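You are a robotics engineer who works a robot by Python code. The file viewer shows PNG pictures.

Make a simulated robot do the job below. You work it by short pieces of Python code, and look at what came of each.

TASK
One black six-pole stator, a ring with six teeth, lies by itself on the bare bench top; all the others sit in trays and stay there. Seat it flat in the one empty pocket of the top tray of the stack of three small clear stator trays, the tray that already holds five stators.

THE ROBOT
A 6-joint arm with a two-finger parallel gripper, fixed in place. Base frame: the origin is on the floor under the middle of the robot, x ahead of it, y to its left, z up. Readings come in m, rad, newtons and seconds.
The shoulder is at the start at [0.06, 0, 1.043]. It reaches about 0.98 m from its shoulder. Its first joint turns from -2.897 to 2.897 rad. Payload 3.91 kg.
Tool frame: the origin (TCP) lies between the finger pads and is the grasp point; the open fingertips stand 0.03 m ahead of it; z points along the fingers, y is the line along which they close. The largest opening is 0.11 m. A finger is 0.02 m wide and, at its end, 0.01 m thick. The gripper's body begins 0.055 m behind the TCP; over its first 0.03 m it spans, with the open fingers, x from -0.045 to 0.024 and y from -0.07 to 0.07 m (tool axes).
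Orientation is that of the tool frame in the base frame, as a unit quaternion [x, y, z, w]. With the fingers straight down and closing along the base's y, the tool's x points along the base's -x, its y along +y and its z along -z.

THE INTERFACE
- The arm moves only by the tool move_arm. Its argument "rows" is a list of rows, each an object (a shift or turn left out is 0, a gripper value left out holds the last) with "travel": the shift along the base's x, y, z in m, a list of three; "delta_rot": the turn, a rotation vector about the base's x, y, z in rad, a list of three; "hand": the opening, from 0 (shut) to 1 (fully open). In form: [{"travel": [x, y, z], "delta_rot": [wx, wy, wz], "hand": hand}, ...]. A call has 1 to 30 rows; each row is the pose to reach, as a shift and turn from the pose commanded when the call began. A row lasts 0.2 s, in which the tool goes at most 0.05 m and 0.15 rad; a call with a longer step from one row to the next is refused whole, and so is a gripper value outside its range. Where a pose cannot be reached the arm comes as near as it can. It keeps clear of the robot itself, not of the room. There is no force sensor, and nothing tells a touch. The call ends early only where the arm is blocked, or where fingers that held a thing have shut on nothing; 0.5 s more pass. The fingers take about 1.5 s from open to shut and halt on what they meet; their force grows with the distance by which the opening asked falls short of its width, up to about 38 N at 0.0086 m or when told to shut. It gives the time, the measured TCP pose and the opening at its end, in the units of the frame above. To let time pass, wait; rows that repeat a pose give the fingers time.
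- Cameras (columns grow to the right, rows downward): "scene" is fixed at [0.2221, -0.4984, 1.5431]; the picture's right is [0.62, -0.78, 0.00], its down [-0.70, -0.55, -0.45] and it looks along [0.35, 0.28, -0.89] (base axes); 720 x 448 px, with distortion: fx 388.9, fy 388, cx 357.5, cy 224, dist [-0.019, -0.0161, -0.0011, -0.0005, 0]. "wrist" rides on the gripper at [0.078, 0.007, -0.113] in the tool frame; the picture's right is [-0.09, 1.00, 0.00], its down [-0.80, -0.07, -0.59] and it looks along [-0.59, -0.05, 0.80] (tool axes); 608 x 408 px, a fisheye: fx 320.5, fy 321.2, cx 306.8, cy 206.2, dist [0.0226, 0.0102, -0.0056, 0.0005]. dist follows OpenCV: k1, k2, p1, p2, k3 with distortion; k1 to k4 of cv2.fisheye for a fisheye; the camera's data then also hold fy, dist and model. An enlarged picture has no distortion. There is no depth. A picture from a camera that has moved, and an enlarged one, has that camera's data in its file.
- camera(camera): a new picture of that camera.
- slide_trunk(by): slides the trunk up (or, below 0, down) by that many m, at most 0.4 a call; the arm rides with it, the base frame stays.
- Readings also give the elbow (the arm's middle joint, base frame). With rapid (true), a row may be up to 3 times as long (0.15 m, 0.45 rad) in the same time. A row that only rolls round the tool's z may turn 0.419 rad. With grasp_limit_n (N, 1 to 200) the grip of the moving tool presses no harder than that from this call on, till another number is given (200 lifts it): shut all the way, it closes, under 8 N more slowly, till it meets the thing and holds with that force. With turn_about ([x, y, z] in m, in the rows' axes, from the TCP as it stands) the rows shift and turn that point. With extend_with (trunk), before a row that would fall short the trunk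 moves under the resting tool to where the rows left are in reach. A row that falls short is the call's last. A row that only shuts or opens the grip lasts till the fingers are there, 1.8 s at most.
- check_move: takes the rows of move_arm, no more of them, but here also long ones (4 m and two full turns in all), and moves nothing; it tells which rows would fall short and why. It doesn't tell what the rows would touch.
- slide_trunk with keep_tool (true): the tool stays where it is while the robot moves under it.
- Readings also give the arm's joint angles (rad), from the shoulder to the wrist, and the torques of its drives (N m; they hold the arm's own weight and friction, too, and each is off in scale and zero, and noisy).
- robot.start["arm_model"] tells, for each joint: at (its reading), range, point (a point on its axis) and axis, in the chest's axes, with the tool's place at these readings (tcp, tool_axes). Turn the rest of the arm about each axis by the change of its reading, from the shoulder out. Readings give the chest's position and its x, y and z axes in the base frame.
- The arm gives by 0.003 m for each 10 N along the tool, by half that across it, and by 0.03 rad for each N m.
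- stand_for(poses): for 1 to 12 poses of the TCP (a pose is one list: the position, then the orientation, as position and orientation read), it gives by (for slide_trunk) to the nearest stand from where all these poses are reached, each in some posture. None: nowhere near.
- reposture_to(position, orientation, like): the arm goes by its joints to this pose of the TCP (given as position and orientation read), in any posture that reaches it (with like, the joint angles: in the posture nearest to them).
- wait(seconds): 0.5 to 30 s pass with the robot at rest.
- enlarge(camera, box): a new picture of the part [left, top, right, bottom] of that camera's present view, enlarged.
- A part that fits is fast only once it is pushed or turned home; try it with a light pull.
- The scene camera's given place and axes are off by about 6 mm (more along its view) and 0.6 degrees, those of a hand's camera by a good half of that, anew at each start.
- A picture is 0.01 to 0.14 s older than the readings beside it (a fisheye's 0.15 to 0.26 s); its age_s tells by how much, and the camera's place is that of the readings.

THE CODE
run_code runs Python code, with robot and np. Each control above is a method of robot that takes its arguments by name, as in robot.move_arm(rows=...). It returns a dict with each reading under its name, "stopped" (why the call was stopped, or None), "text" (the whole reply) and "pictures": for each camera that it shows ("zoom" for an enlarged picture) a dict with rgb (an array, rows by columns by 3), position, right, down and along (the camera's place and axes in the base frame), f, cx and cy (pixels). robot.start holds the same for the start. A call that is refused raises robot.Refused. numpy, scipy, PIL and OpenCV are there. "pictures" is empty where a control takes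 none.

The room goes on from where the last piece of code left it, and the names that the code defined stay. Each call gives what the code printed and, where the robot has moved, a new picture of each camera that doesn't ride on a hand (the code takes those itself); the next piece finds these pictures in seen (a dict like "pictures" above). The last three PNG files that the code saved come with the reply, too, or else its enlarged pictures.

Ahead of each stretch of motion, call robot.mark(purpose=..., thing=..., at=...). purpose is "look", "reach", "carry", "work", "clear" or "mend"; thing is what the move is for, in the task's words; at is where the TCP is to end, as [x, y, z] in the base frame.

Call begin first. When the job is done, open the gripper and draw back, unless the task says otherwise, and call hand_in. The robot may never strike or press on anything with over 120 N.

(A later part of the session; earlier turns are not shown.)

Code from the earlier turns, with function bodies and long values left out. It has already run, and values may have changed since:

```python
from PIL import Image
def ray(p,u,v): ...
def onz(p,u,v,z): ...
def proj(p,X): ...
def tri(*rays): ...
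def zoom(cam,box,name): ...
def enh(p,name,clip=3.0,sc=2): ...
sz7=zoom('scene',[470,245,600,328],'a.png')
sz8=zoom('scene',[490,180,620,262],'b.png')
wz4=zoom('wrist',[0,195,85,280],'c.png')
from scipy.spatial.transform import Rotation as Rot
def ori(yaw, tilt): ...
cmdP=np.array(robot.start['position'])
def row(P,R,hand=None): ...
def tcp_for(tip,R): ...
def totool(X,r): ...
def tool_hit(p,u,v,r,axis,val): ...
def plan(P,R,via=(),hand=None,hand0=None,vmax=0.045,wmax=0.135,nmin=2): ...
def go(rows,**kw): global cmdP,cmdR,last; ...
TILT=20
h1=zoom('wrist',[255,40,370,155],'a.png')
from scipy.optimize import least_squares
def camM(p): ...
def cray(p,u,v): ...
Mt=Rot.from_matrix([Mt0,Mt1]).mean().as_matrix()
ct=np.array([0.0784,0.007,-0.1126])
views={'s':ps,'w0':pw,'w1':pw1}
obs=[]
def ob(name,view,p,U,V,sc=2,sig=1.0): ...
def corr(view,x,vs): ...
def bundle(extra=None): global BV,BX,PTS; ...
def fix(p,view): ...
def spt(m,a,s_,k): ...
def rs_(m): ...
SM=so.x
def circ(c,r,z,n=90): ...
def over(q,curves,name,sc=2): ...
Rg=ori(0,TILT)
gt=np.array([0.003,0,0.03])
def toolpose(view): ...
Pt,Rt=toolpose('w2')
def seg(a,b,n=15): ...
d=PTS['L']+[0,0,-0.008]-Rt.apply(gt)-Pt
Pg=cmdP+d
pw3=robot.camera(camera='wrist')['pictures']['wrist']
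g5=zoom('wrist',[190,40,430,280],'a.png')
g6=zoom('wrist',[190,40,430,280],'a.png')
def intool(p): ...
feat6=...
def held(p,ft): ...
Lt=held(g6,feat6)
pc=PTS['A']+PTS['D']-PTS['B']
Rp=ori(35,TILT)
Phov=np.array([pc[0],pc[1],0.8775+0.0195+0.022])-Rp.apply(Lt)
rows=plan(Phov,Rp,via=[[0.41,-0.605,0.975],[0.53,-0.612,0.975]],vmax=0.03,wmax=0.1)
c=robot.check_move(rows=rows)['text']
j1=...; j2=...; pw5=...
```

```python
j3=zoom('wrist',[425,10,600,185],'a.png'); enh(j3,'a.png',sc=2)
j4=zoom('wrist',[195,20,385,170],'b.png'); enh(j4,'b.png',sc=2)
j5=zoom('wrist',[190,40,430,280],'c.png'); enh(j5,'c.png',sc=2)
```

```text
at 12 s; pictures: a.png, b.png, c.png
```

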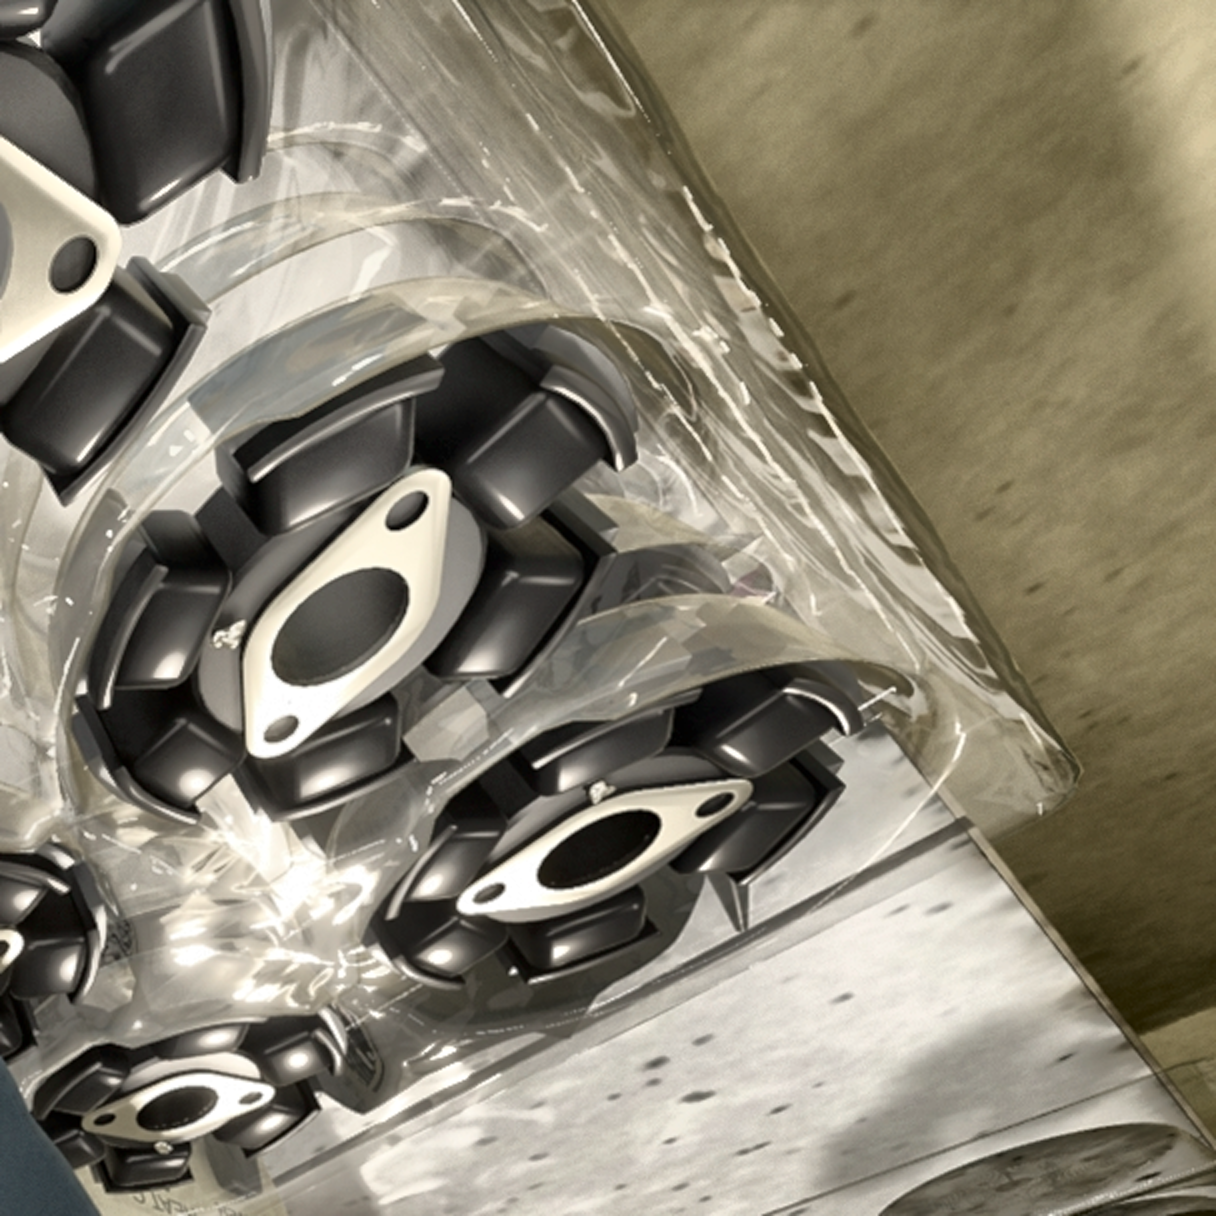

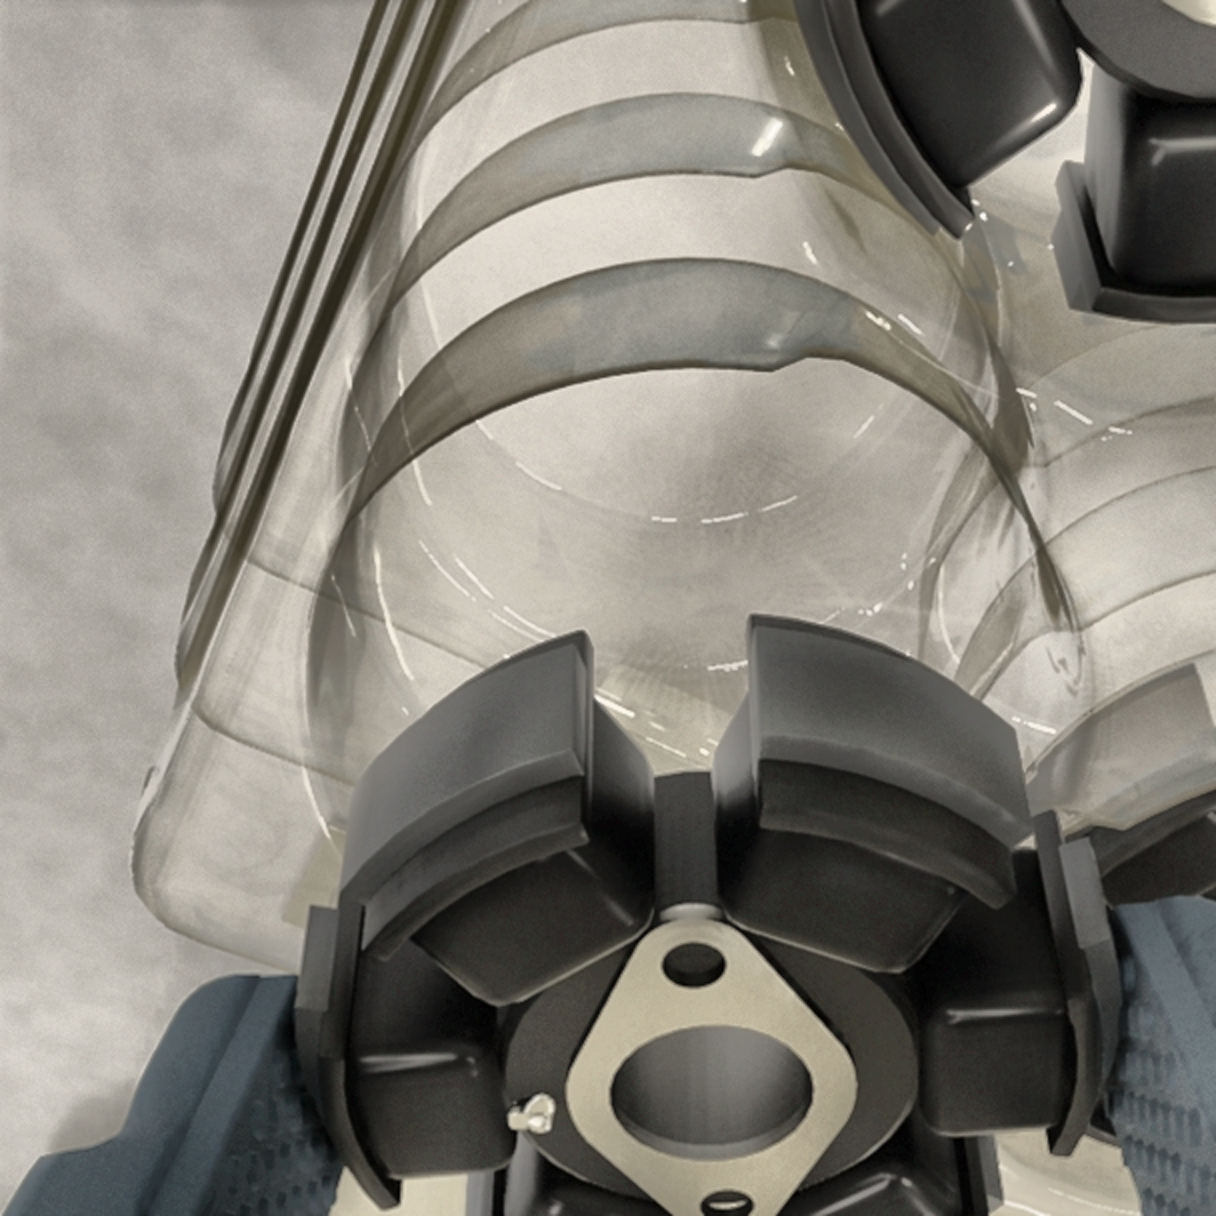

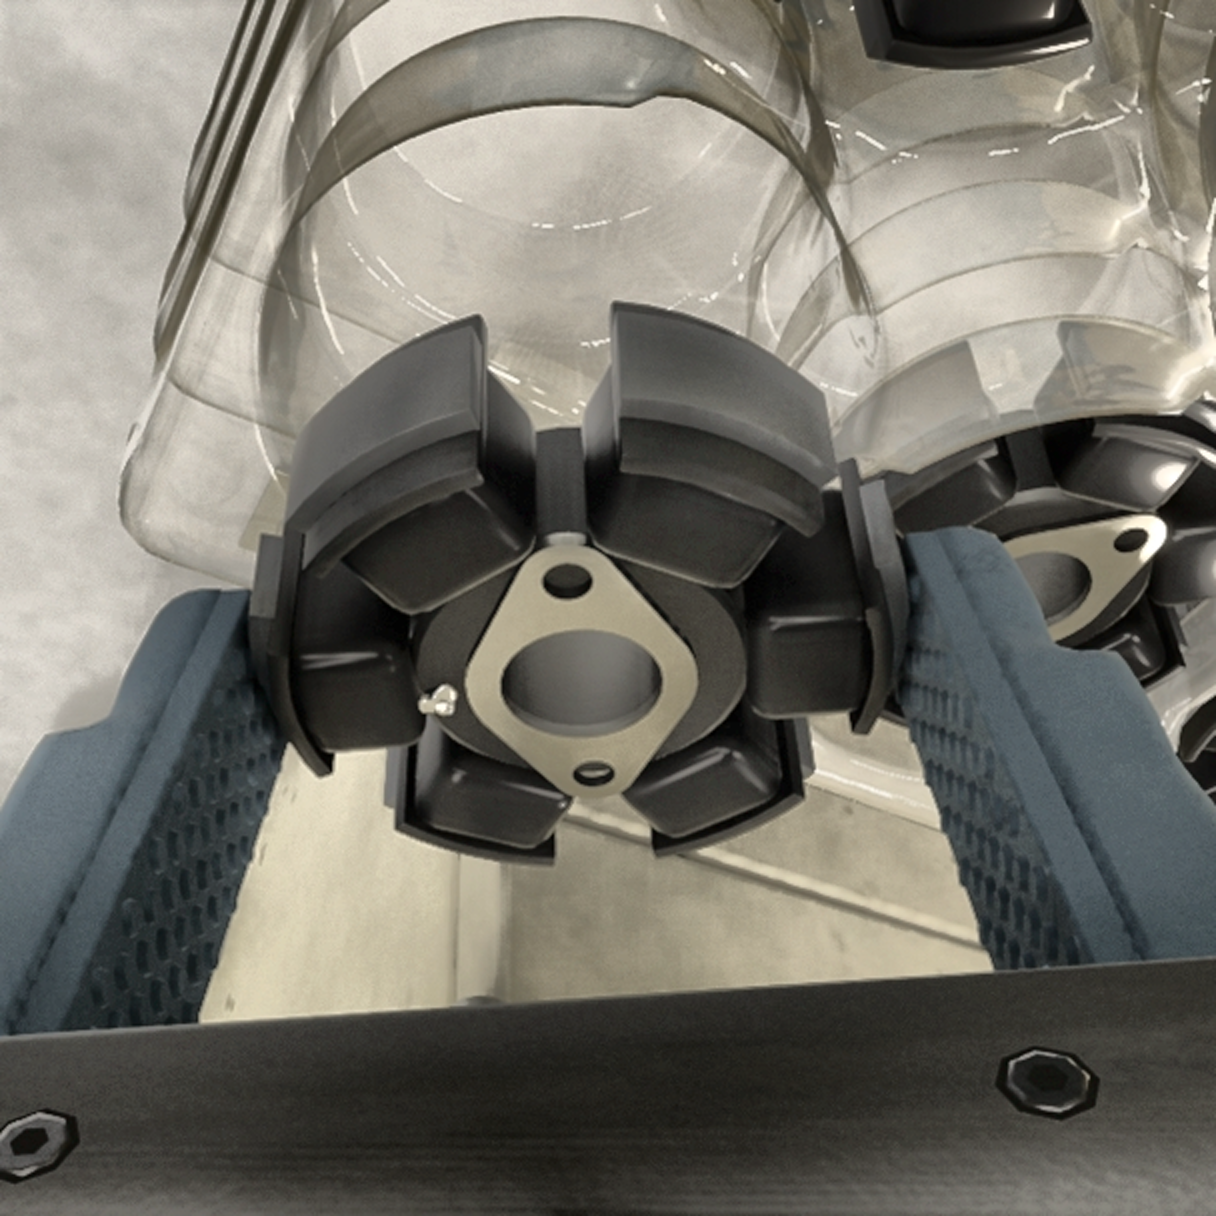

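```python
views['w5']=pw5; views.pop('w3')
ob('A1','w5',j1,947,55);ob('A2','w5',j1,654,82);ob('E','w5',j3,178,1108);ob('B','w5',j3,338,628);ob('C','w5',j3,597,850);ob('C','s',sz8,565,238)
ob('B1','w5',j3,406,510);ob('B2','w5',j3,282,728);ob('B1','s',sz8,272,530);ob('B2','s',sz8,449,552)
ob('D1','w5',j5,1131,540);ob('D1','s',sz7,929,28);ob('D1','w0',wz4,774,816)
for n,uv in [('H',(582,685)),('Hp',(567,580)),('Hm',(594,773))]:
    ob(n,'w5',j5,*uv)
obs[:]=[o for o in obs if o[0] not in('H','Hp','Hm')]
ob('h1','w5',j5,479,315,sig=2);ob('h1','s',j2,682,399,sig=2);ob('h2','w5',j5,614,301,sig=2);ob('h2','s',j2,672,325,sig=2)
def extra(P):
    dl=np.linalg.norm(P['Lp']-P['Lm'])
    return np.array([(np.linalg.norm(P['A1']-P['A2'])-dl)/0.0001,(np.linalg.norm(P['B1']-P['B2'])-dl)/0.00015]+[(P[k][2]-P['A'][2])/0.0003 for k in('C','B1','B2','D1')])
bundle(extra)
q1=fix(h1,'w1'); SM=least_squares(rs_,SM,x_scale=[1,.001,.001,1,1,.001,.001,.001,.001]).x; print(SM)
Lt=held(j5,feat6); Pt,Rt=toolpose('w5'); Hc=Pt+Rt.apply(Lt)
pc=PTS['A']+PTS['D']-PTS['B']; print('tool',Pt,'held centre',Hc,'pocket',pc,'tray top',PTS['tc'][2])
print('low finger corners',Pt+Rt.apply([[.01,.04,.03],[.01,-.04,.03]]))
zt=PTS['tc'][2]
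cv=[(circ(pc,0.038,zt-0.0007),(255,0,0)),(circ(pc,0.035,pc[2]+SM[8]+0.001),(0,200,0)),(circ(Hc,SM[1],Hc[2]+SM[5]),(0,0,255))]
over(fix(j4,'w5'),cv,'a.png');over(fix(j2,'s'),cv,'b.png')
```

```text
cost 11.381862253131985 
scene [ 0.0038  0.0015  0.0042 -0.0012  0.0025 -0.0083] 
wrist [0.0007 0.003  0.0026 0.0045 0.0001 0.0014] pad [-0.0002  0.0004  0.    ] 
views [[-0.      0.     -0.      0.0004  0.0002  0.0006]
 [ 0.0001 -0.0002 -0.0015  0.0009  0.0004 -0.001 ]
 [-0.0002  0.0003  0.0011 -0.0006  0.      0.0006]
 [ 0.0001 -0.0001  0.      0.0003 -0.0001 -0.0005]]
A [ 0.6085 -0.5459  0.8677] [0.001  0.0014 0.0018]
A1 [ 0.6219 -0.537   0.8676] [0.0009 0.0013 0.0018]
A2 [ 0.5959 -0.5546  0.8676] [0.0008 0.0013 0.0018]
B [ 0.6892 -0.5458  0.8677] [0.0011 0.0014 0.0018]
B1 [ 0.6812 -0.5324  0.8677] [0.0011 0.0014 0.0018]
B2 [ 0.6975 -0.5592  0.8676] [0.0012 0.0015 0.0018]
C [ 0.77   -0.5458  0.8676] [0.0015 0.0016 0.0018]
D [ 0.6888 -0.628   0.8677] [0.0012 0.0017 0.0018]
D1 [ 0.6941 -0.6133  0.8677] [0.0011 0.0016 0.0018]
E [ 0.7698 -0.628   0.8678] [0.0014 0.0018 0.0018]
L [ 0.3901 -0.6194  0.7983] [0.0005 0.0016 0.0019]
Lm [ 0.39   -0.6351  0.7982] [0.0005 0.0016 0.0019]
Lp [ 0.3901 -0.6038  0.7984] [0.0005 0.0015 0.002 ]
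bc [ 0.5663 -0.6683  0.7794] [0.0023 0.0029 0.0029]
bolt [ 0.6112 -0.749   0.7826] [0.0018 0.0026 0.0025]
door [ 0.6276 -0.6951  0.8926] [0.0014 0.0021 0.002 ]
h1 [ 0.5854 -0.6052  0.8994] [0.001  0.002  0.0026]
h2 [ 0.5961 -0.598   0.8988] [0.0013 0.002  0.003 ]
k0 [ 0.3834 -0.5879  0.7784] [0.0006 0.0024 0.0037]
k1 [ 0.3968 -0.5881  0.7777] [0.0006 0.0025 0.0039]
k2 [ 0.4211 -0.6091  0.7785] [0.0007 0.0024 0.0032]
k3 [ 0.4212 -0.6298  0.7998] [0.0006 0.0022 0.0025]
k4 [ 0.3593 -0.6307  0.799 ] [0.0007 0.0022 0.0025]
k5 [ 0.3837 -0.652   0.7996] [0.0006 0.0024 0.0024]
k6 [ 0.3964 -0.6514  0.8   ] [0.0006 0.0024 0.0024]
k7 [ 0.357  -0.6083  0.7832] [0.0008 0.0022 0.0028]
k8 [ 0.4233 -0.6096  0.7814] [0.0007 0.0024 0.0031]
spot [ 0.3236 -0.6229  0.7775] [0.0008 0.0016 0.0021]
tc [ 0.5666 -0.6692  0.8776] [0.0021 0.0029 0.0023]
[-0.0428  0.0349  0.0326 18.8759 18.6363 -0.015  -0.003   0.0017 -0.0197]
held [ 0.0001 -0.0001  0.0202] [0.3103 0.1742 0.1604] 3.6712806889497642
tool [ 0.6056 -0.6228  0.937 ] held centre [ 0.6094 -0.6284  0.918 ] pocket [ 0.6081 -0.6281  0.8677] tray top 0.8775982487842796
low finger corners [[ 0.6389 -0.6006  0.9055]
 [ 0.5733 -0.6464  0.9054]]
at 12 s; pictures: a.png, b.png
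```

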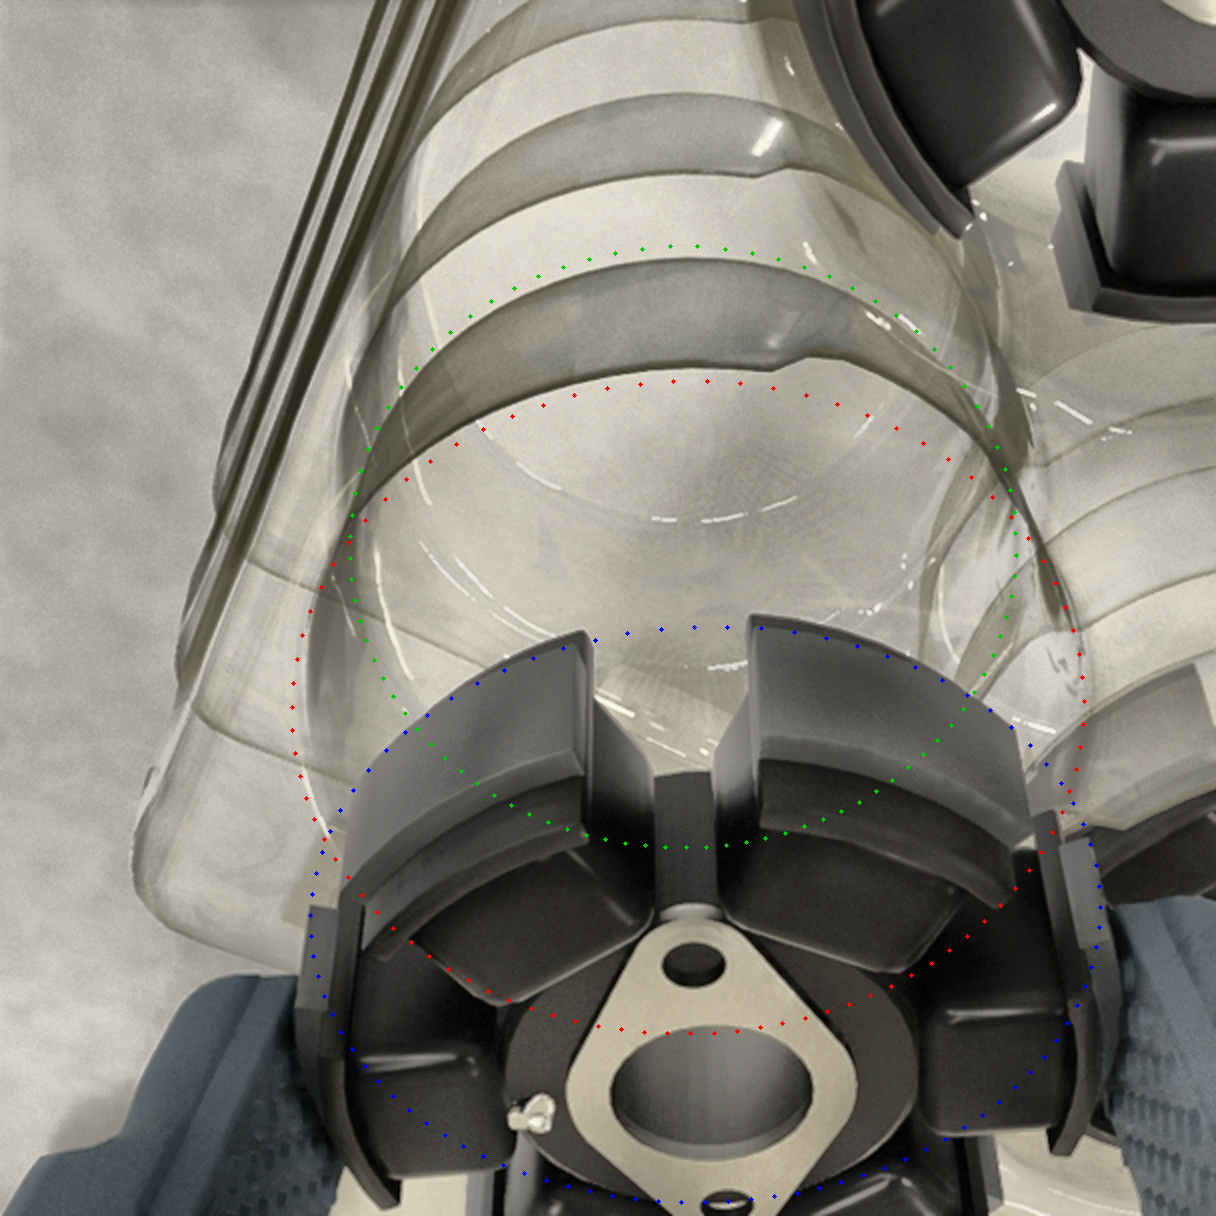

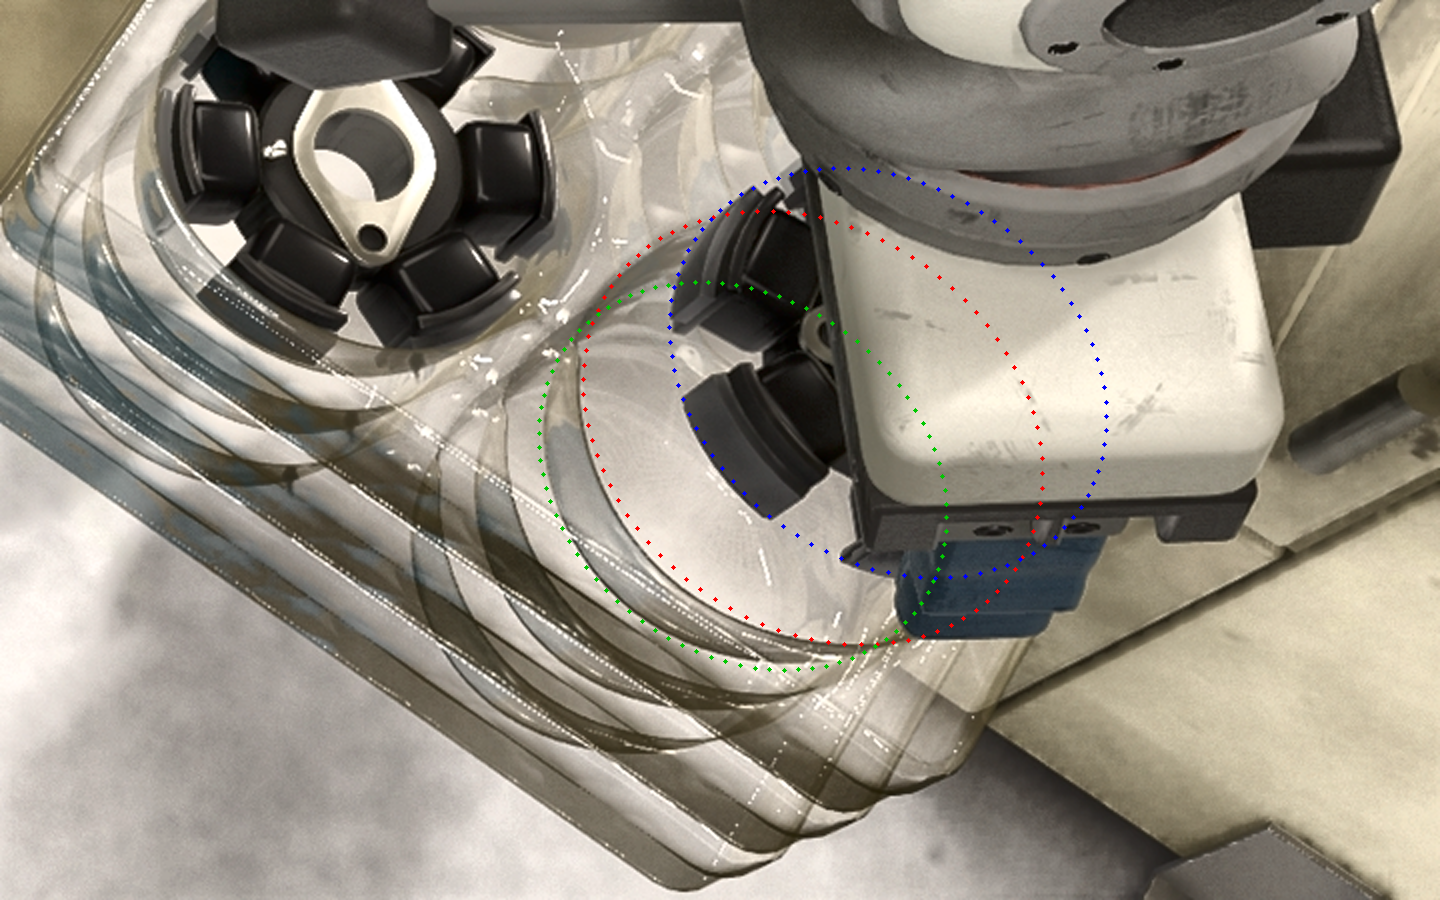

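```python
d=np.array([0.6083-Hc[0],-0.6277-Hc[1],-0.0272]); print(d)
Ppl=cmdP+d
robot.mark(purpose='carry',thing='loose black six-pole stator',at=[float(x) for x in Ppl])
rows=[row(cmdP+d*np.array([a,a,b]),Rp) for a,b in [(0.5,0.2),(0.9,0.48),(1,0.72),(1,0.9),(1,1)]]
r6=go(rows)
pw6=robot.camera(camera='wrist')['pictures']['wrist']
k1=zoom('wrist',[200,0,480,240],'a.png'); enh(k1,'a.png',sc=2)
k3=zoom('wrist',[425,30,608,215],'b.png'); enh(k3,'b.png',sc=2)
k2=zoom('scene',[470,245,600,328],'c.png'); enh(k2,'c.png',sc=2)
```

```text
[-0.0011  0.0007 -0.0272]
clock: 13.1
position: [0.6036, -0.6225, 0.9098]
orientation: [0.455, 0.873, -0.081, 0.154]
grip_width: 0.0694
joint angles: [0.843, 1.21, 0.0, 0.586, -0.049, 0.997, 0.138]
joint torques: [1.38, -31.5, 1.62, -9.8, -0.02, -0.4, -0.23]
elbow: [0.32, -0.2882, 1.1508]
joints allow a turn about the tool's z of: [2.793, -3.142]
trunk travel left (down, up): [-0.468, 0.142]
chest position: [0.0003, 0.0004, 1.0428]
chest axes: [[1.0, -0.0002, -0.0003], [0.0002, 1.0, 0.0002], [0.0003, -0.0002, 1.0]]
cmd [ 0.6039 -0.6232  0.9101] [ 0.4547  0.8735 -0.0802  0.154 ] stopped None
at 13 s; pictures: scene, a.png, b.png, c.png
```

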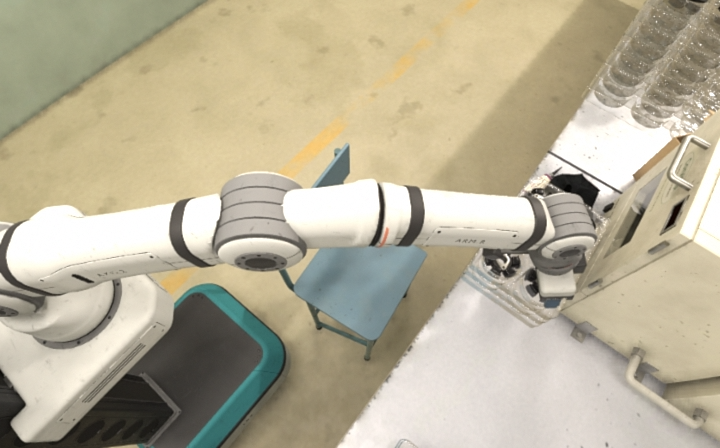

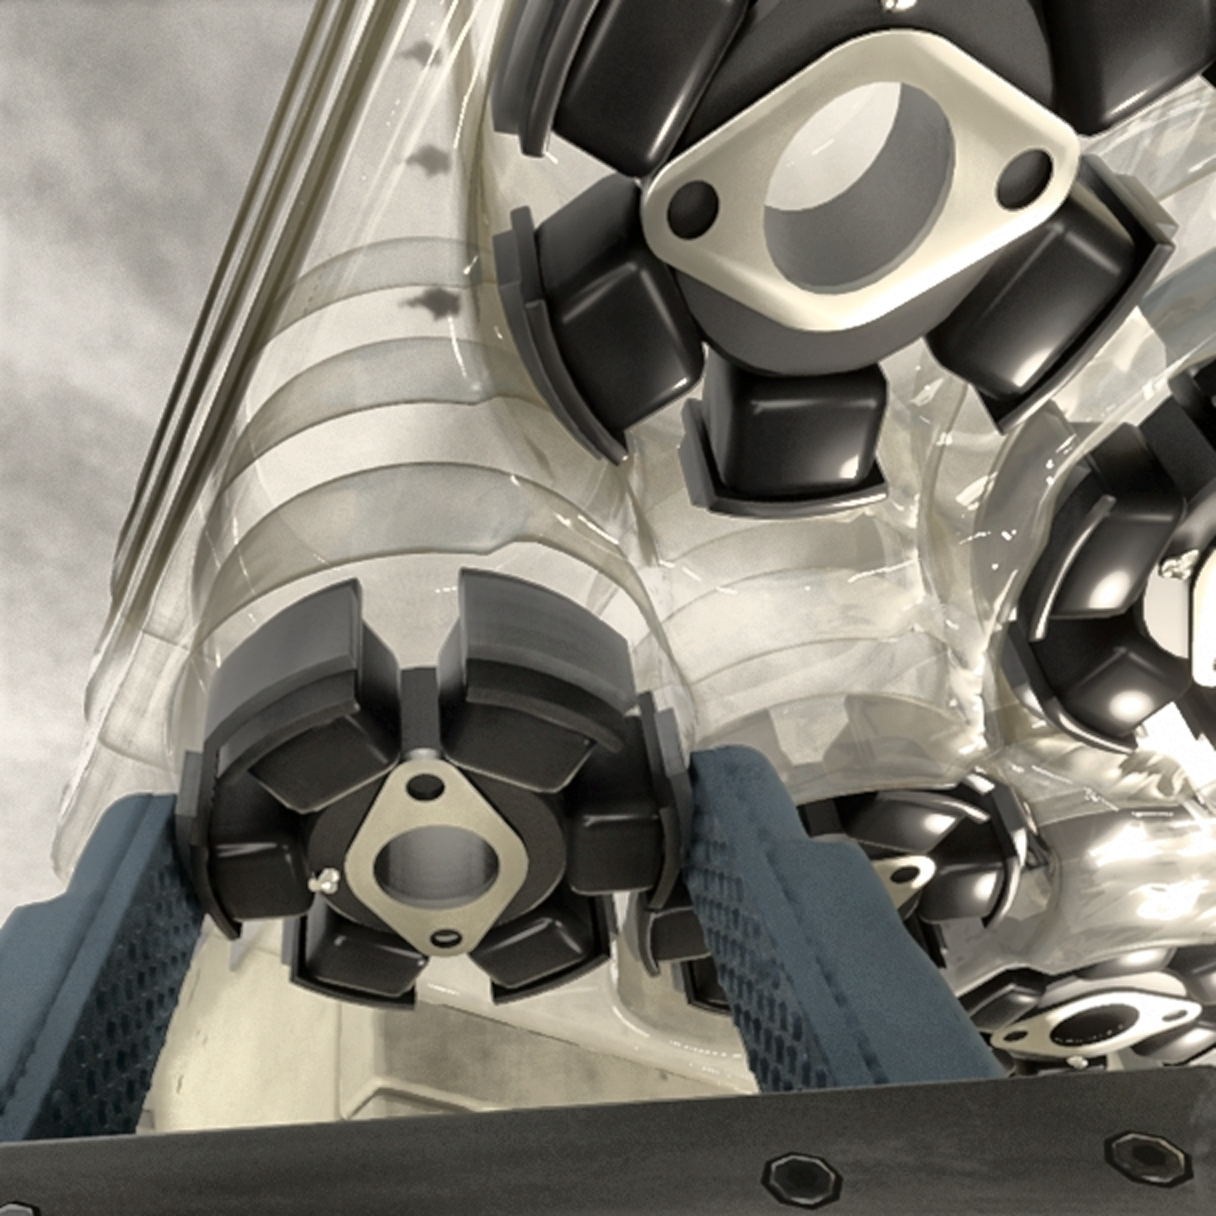

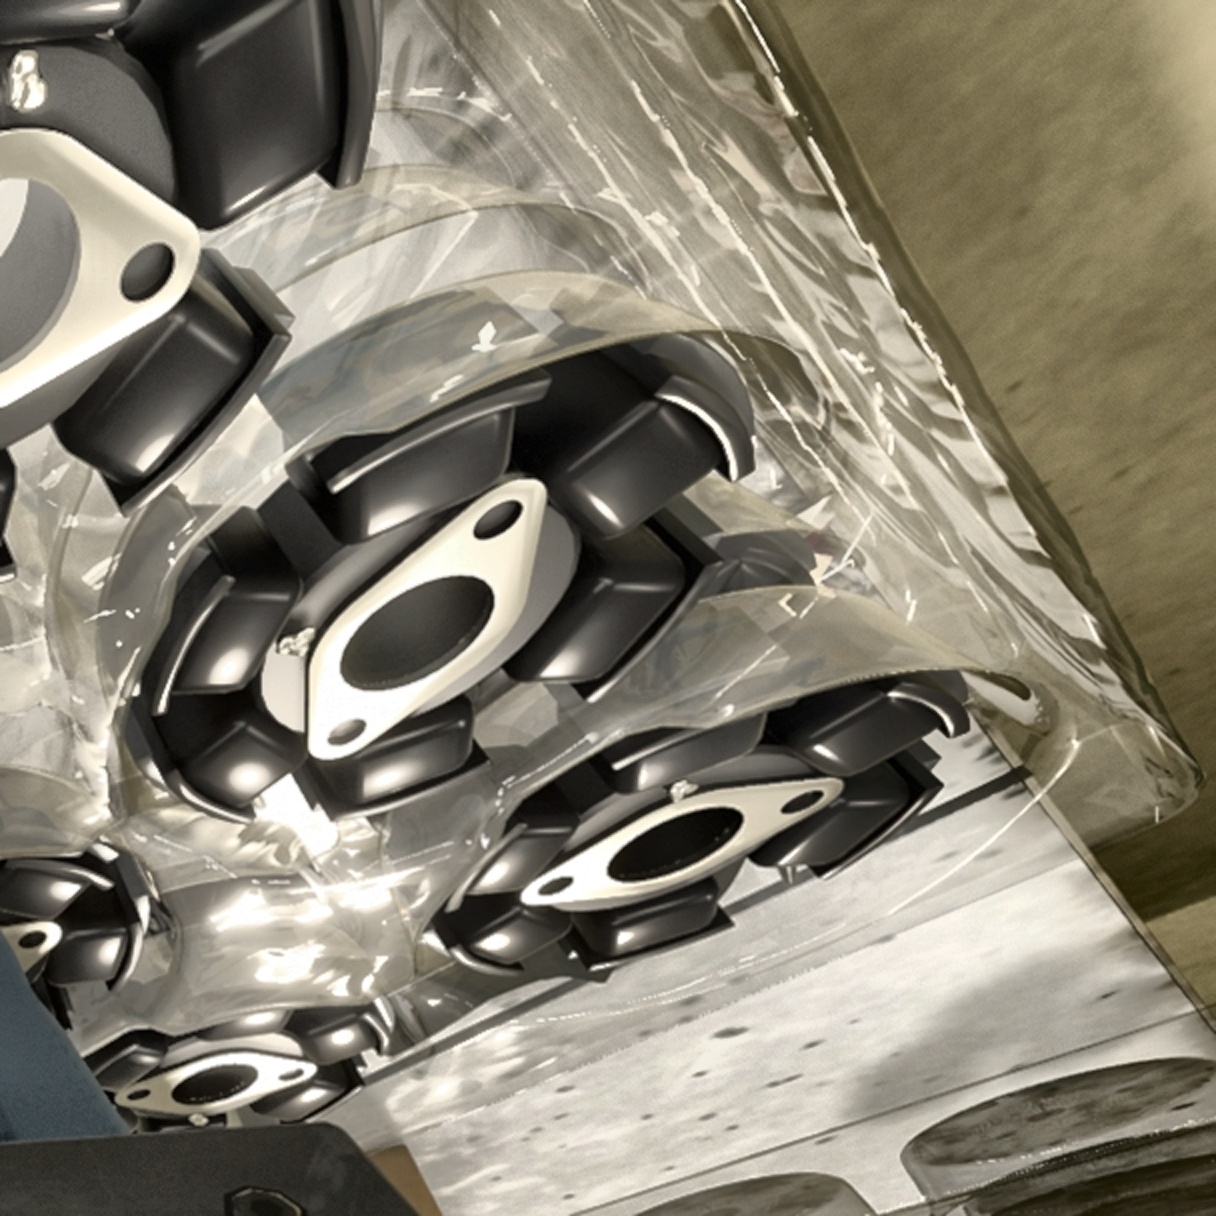

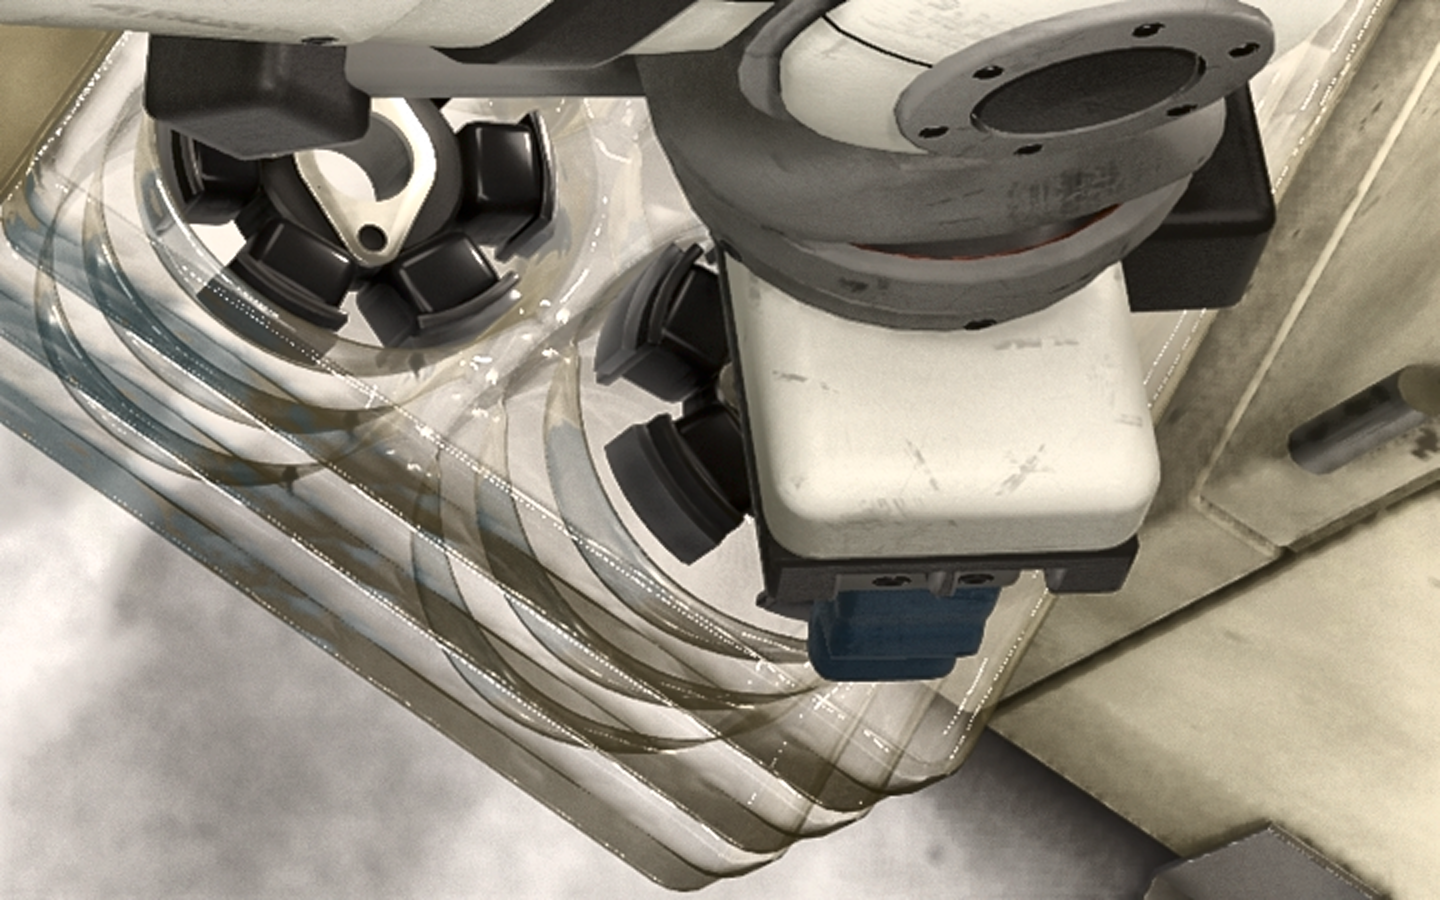

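```python
views['w6']=pw6
ob('A1','w6',k1,1023,180);ob('A2','w6',k1,693,210);ob('A','w6',k1,859,191,sig=3);ob('E','w6',k3,216,1084);ob('B','w6',k3,416,635);ob('C','w6',k3,674,845)
ob('B1','w6',k3,497,518);ob('B2','w6',k3,346,731);ob('D1','w6',k1,905,875)
ob('m1','w6',k1,356,578,sig=2);ob('m1','s',k2,605,448,sig=2)
import io,contextlib
with contextlib.redirect_stdout(io.StringIO()): bundle(extra)
q1=fix(h1,'w1'); SM=least_squares(rs_,SM,x_scale=[1,.001,.001,1,1,.001,.001,.001,.001]).x
Lt=held(j5,feat6); Pt,Rt=toolpose('w6'); Hc=Pt+Rt.apply(Lt)
pc=PTS['A']+PTS['D']-PTS['B']; print('tool',Pt,'held centre',Hc,'pocket',pc,'tray top',PTS['tc'][2])
print('low finger corners',Pt+Rt.apply([[.01,.04,.03],[.01,-.04,.03]]))
```

```text
held [ 0.0001 -0.0001  0.0203] [0.3425 0.1735 0.1556] 3.70310356383834
tool [ 0.6041 -0.6211  0.9094] held centre [ 0.608  -0.6268  0.8903] pocket [ 0.6079 -0.6275  0.8674] tray top 0.8772524551083312
low finger corners [[ 0.6374 -0.5989  0.8779]
 [ 0.5718 -0.6446  0.8777]]
at 13 s; pictures: none, as the robot has not moved
```

```python
Pend=cmdP+np.array([-0.06,0.07,0.10])
robot.mark(purpose='clear',thing='stator in the empty pocket of the top tray',at=[float(x) for x in Pend])
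r7=go([row(cmdP,Rp,0.70)])
pw7=robot.camera(camera='wrist')['pictures']['wrist']
m1=zoom('wrist',[200,0,480,240],'a.png'); enh(m1,'a.png',sc=2)
m2=zoom('scene',[470,245,600,328],'c.png'); enh(m2,'c.png',sc=2)
```

```text
clock: 14.2
position: [0.6031, -0.6224, 0.91]
orientation: [0.455, 0.873, -0.082, 0.155]
grip_width: 0.0771
joint angles: [0.843, 1.208, 0.0, 0.592, -0.051, 0.993, 0.136]
joint torques: [1.95, -27.92, 1.42, -6.52, -0.18, 0.16, -0.13]
elbow: [0.32, -0.2882, 1.1508]
joints allow a turn about the tool's z of: [2.793, -3.142]
trunk travel left (down, up): [-0.468, 0.142]
chest position: [0.0002, 0.0007, 1.0429]
chest axes: [[1.0, -0.0001, -0.0002], [0.0001, 1.0, -0.0001], [0.0002, 0.0001, 1.0]]
cmd [ 0.6039 -0.6232  0.9101] [ 0.4547  0.8735 -0.0802  0.154 ] stopped None
at 14 s; pictures: scene, a.png, c.png
```

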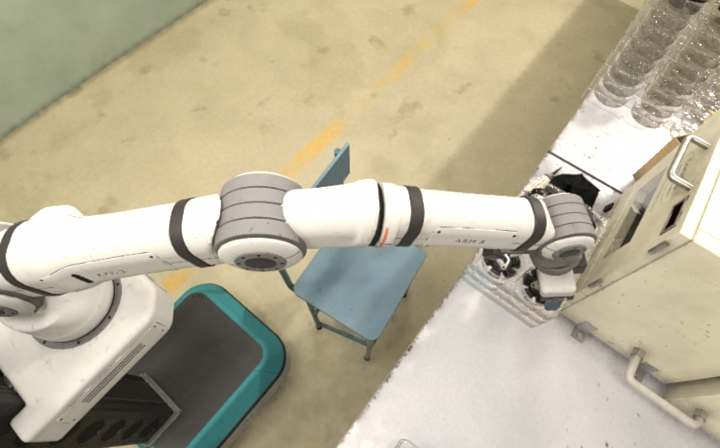

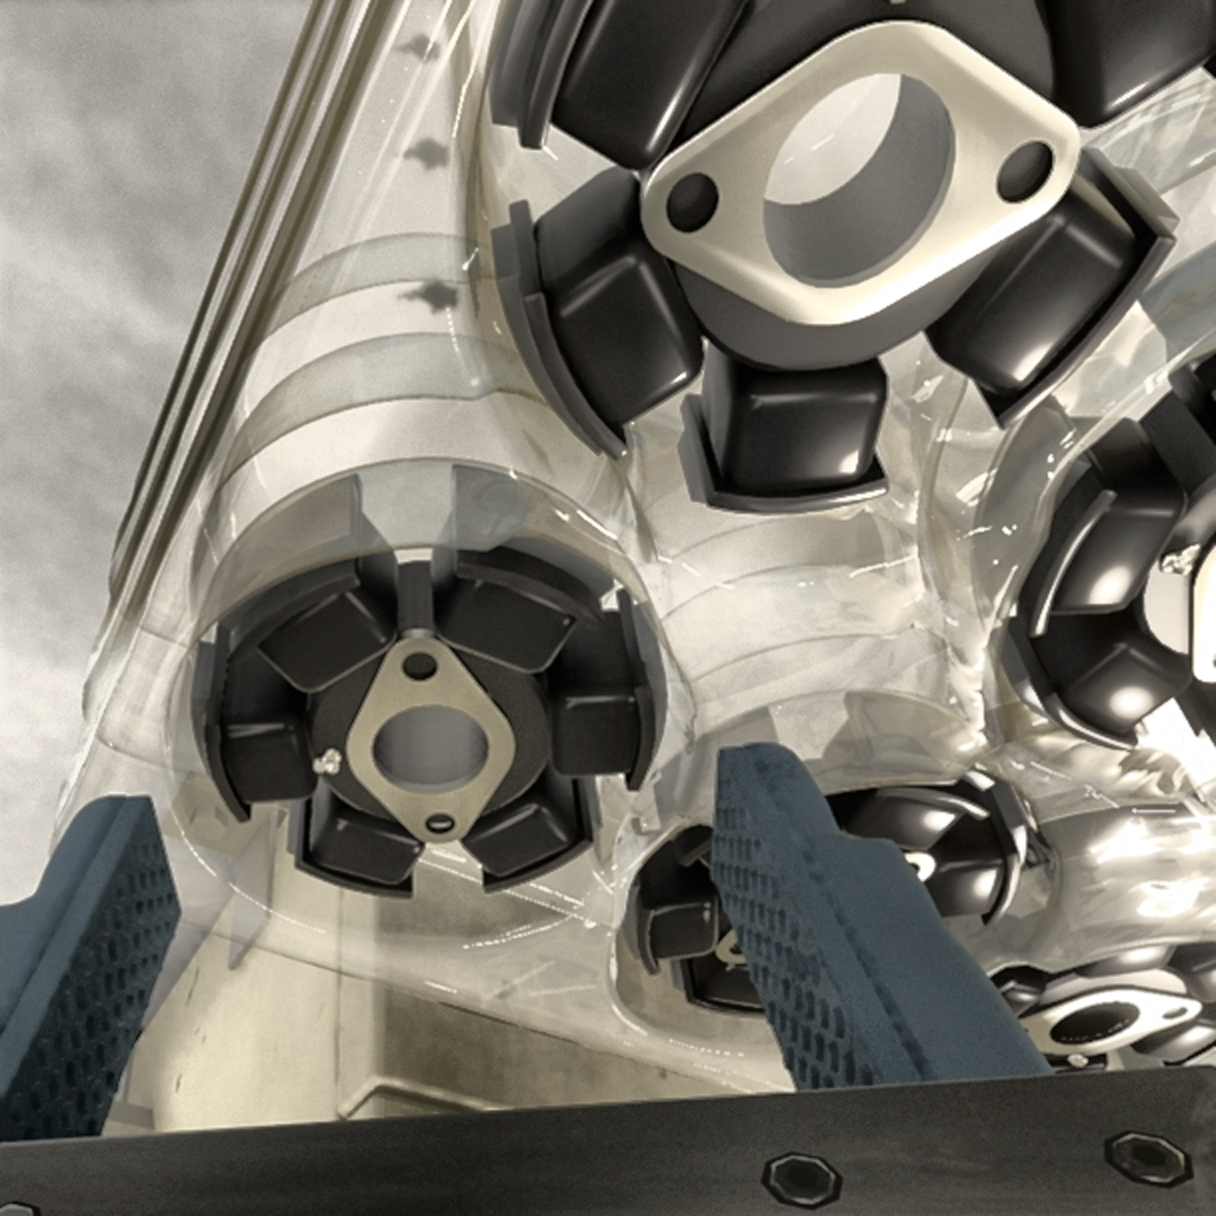

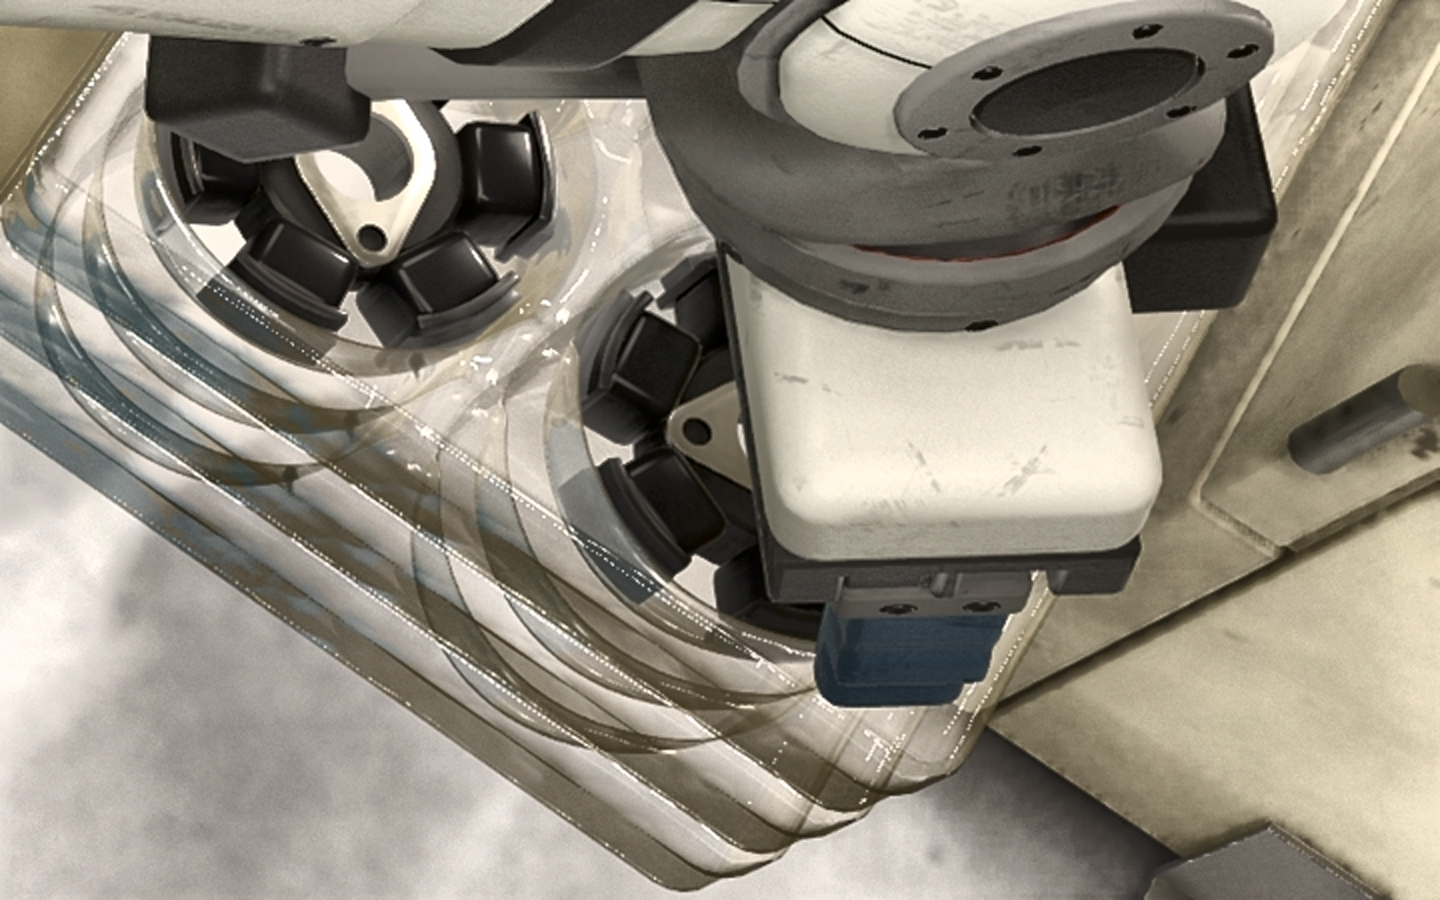

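```python
views['w7']=pw7
ob('A1','w7',m1,1025,172);ob('A2','w7',m1,692,202);ob('E','w7',m1,1095,1020)
ob('N1','w7',m1,419,666);ob('N1','s',m2,697,432)
with contextlib.redirect_stdout(io.StringIO()): bundle(extra)
print('new hole',PTS['N1'],'neighbour',PTS['A'])
ft=[(120,-1,'rt',356,575),(60,1,'rt',459,562),(120,-1,'rb',357,474),(60,1,'rb',453,464),(180,-1,'rt',210,716),(180,1,'rt',240,822),(0,-1,'rt',640,790),(0,1,'rt',646,685),(0,1,'rb',629,590),
(240,1,'rt',411,897),(240,-1,'rt',296,866),(300,-1,'rt',484,893),(300,1,'rt',593,846)]
q=fix(m1,'w7'); mp=np.array([spt(SM,a,s_,k) for a,s_,k,_,_ in ft]); uv=np.array([f[3:] for f in ft])
so=least_squares(lambda x:np.ravel(proj(q,x[:3]+Rot.from_rotvec(x[3:]).apply(mp))*2+.5-uv),[*pc,0,0,0.6])
print(so.x[:3],'tilt',np.degrees(np.arccos(Rot.from_rotvec(so.x[3:]).as_matrix()[2,2])),np.abs(so.fun).max(),'pocket',PTS['A']+PTS['D']-PTS['B'])
```

```text
new hole [ 0.5992 -0.6157  0.8668] neighbour [ 0.6083 -0.546   0.8667]
[ 0.6084 -0.6286  0.8664] tilt 0.7058364756372837 3.888865597351014 pocket [ 0.6078 -0.6282  0.8667]
at 14 s; pictures: none, as the robot has not moved
```

```python
Pend=cmdP+np.array([-0.11,0.08,0.10])
robot.mark(purpose='clear',thing='stator in the empty pocket of the top tray',at=[float(x) for x in Pend])
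rows=plan(Pend,Rp,via=[cmdP+[-0.012,0.016,0.07]],hand=1.0,hand0=0.70,vmax=0.035)
c=robot.check_move(rows=rows)['text']; print(c)
if c.startswith('every'):
    r8=go(rows)
    n1=zoom('scene',[450,160,630,340],'a.png'); enh(n1,'a.png',clip=1.0,sc=2)
    pw8=robot.camera(camera='wrist')['pictures']['wrist']; Image.fromarray(pw8['rgb']).resize((1216,816),Image.LANCZOS).save('b.png')
```

```text
every row is in reach
clock: 16.4
position: [0.4926, -0.5419, 1.0093]
orientation: [0.454, 0.874, -0.082, 0.154]
grip_width: 0.1083
joint angles: [0.888, 0.665, 0.0, 1.374, -0.038, 0.754, 0.093]
joint torques: [0.84, -22.74, 1.3, -8.64, -0.12, -0.27, -0.08]
elbow: [0.2345, -0.2134, 1.3354]
joints allow a turn about the tool's z of: [2.793, -2.967]
trunk travel left (down, up): [-0.468, 0.142]
chest position: [0.0002, 0.0005, 1.0428]
chest axes: [[1.0, -0.0001, -0.0001], [0.0001, 1.0, 0.0001], [0.0001, -0.0001, 1.0]]
cmd [ 0.4939 -0.5432  1.0101] [ 0.4547  0.8735 -0.0802  0.154 ] stopped None
at 16 s; pictures: scene, a.png, b.png
```

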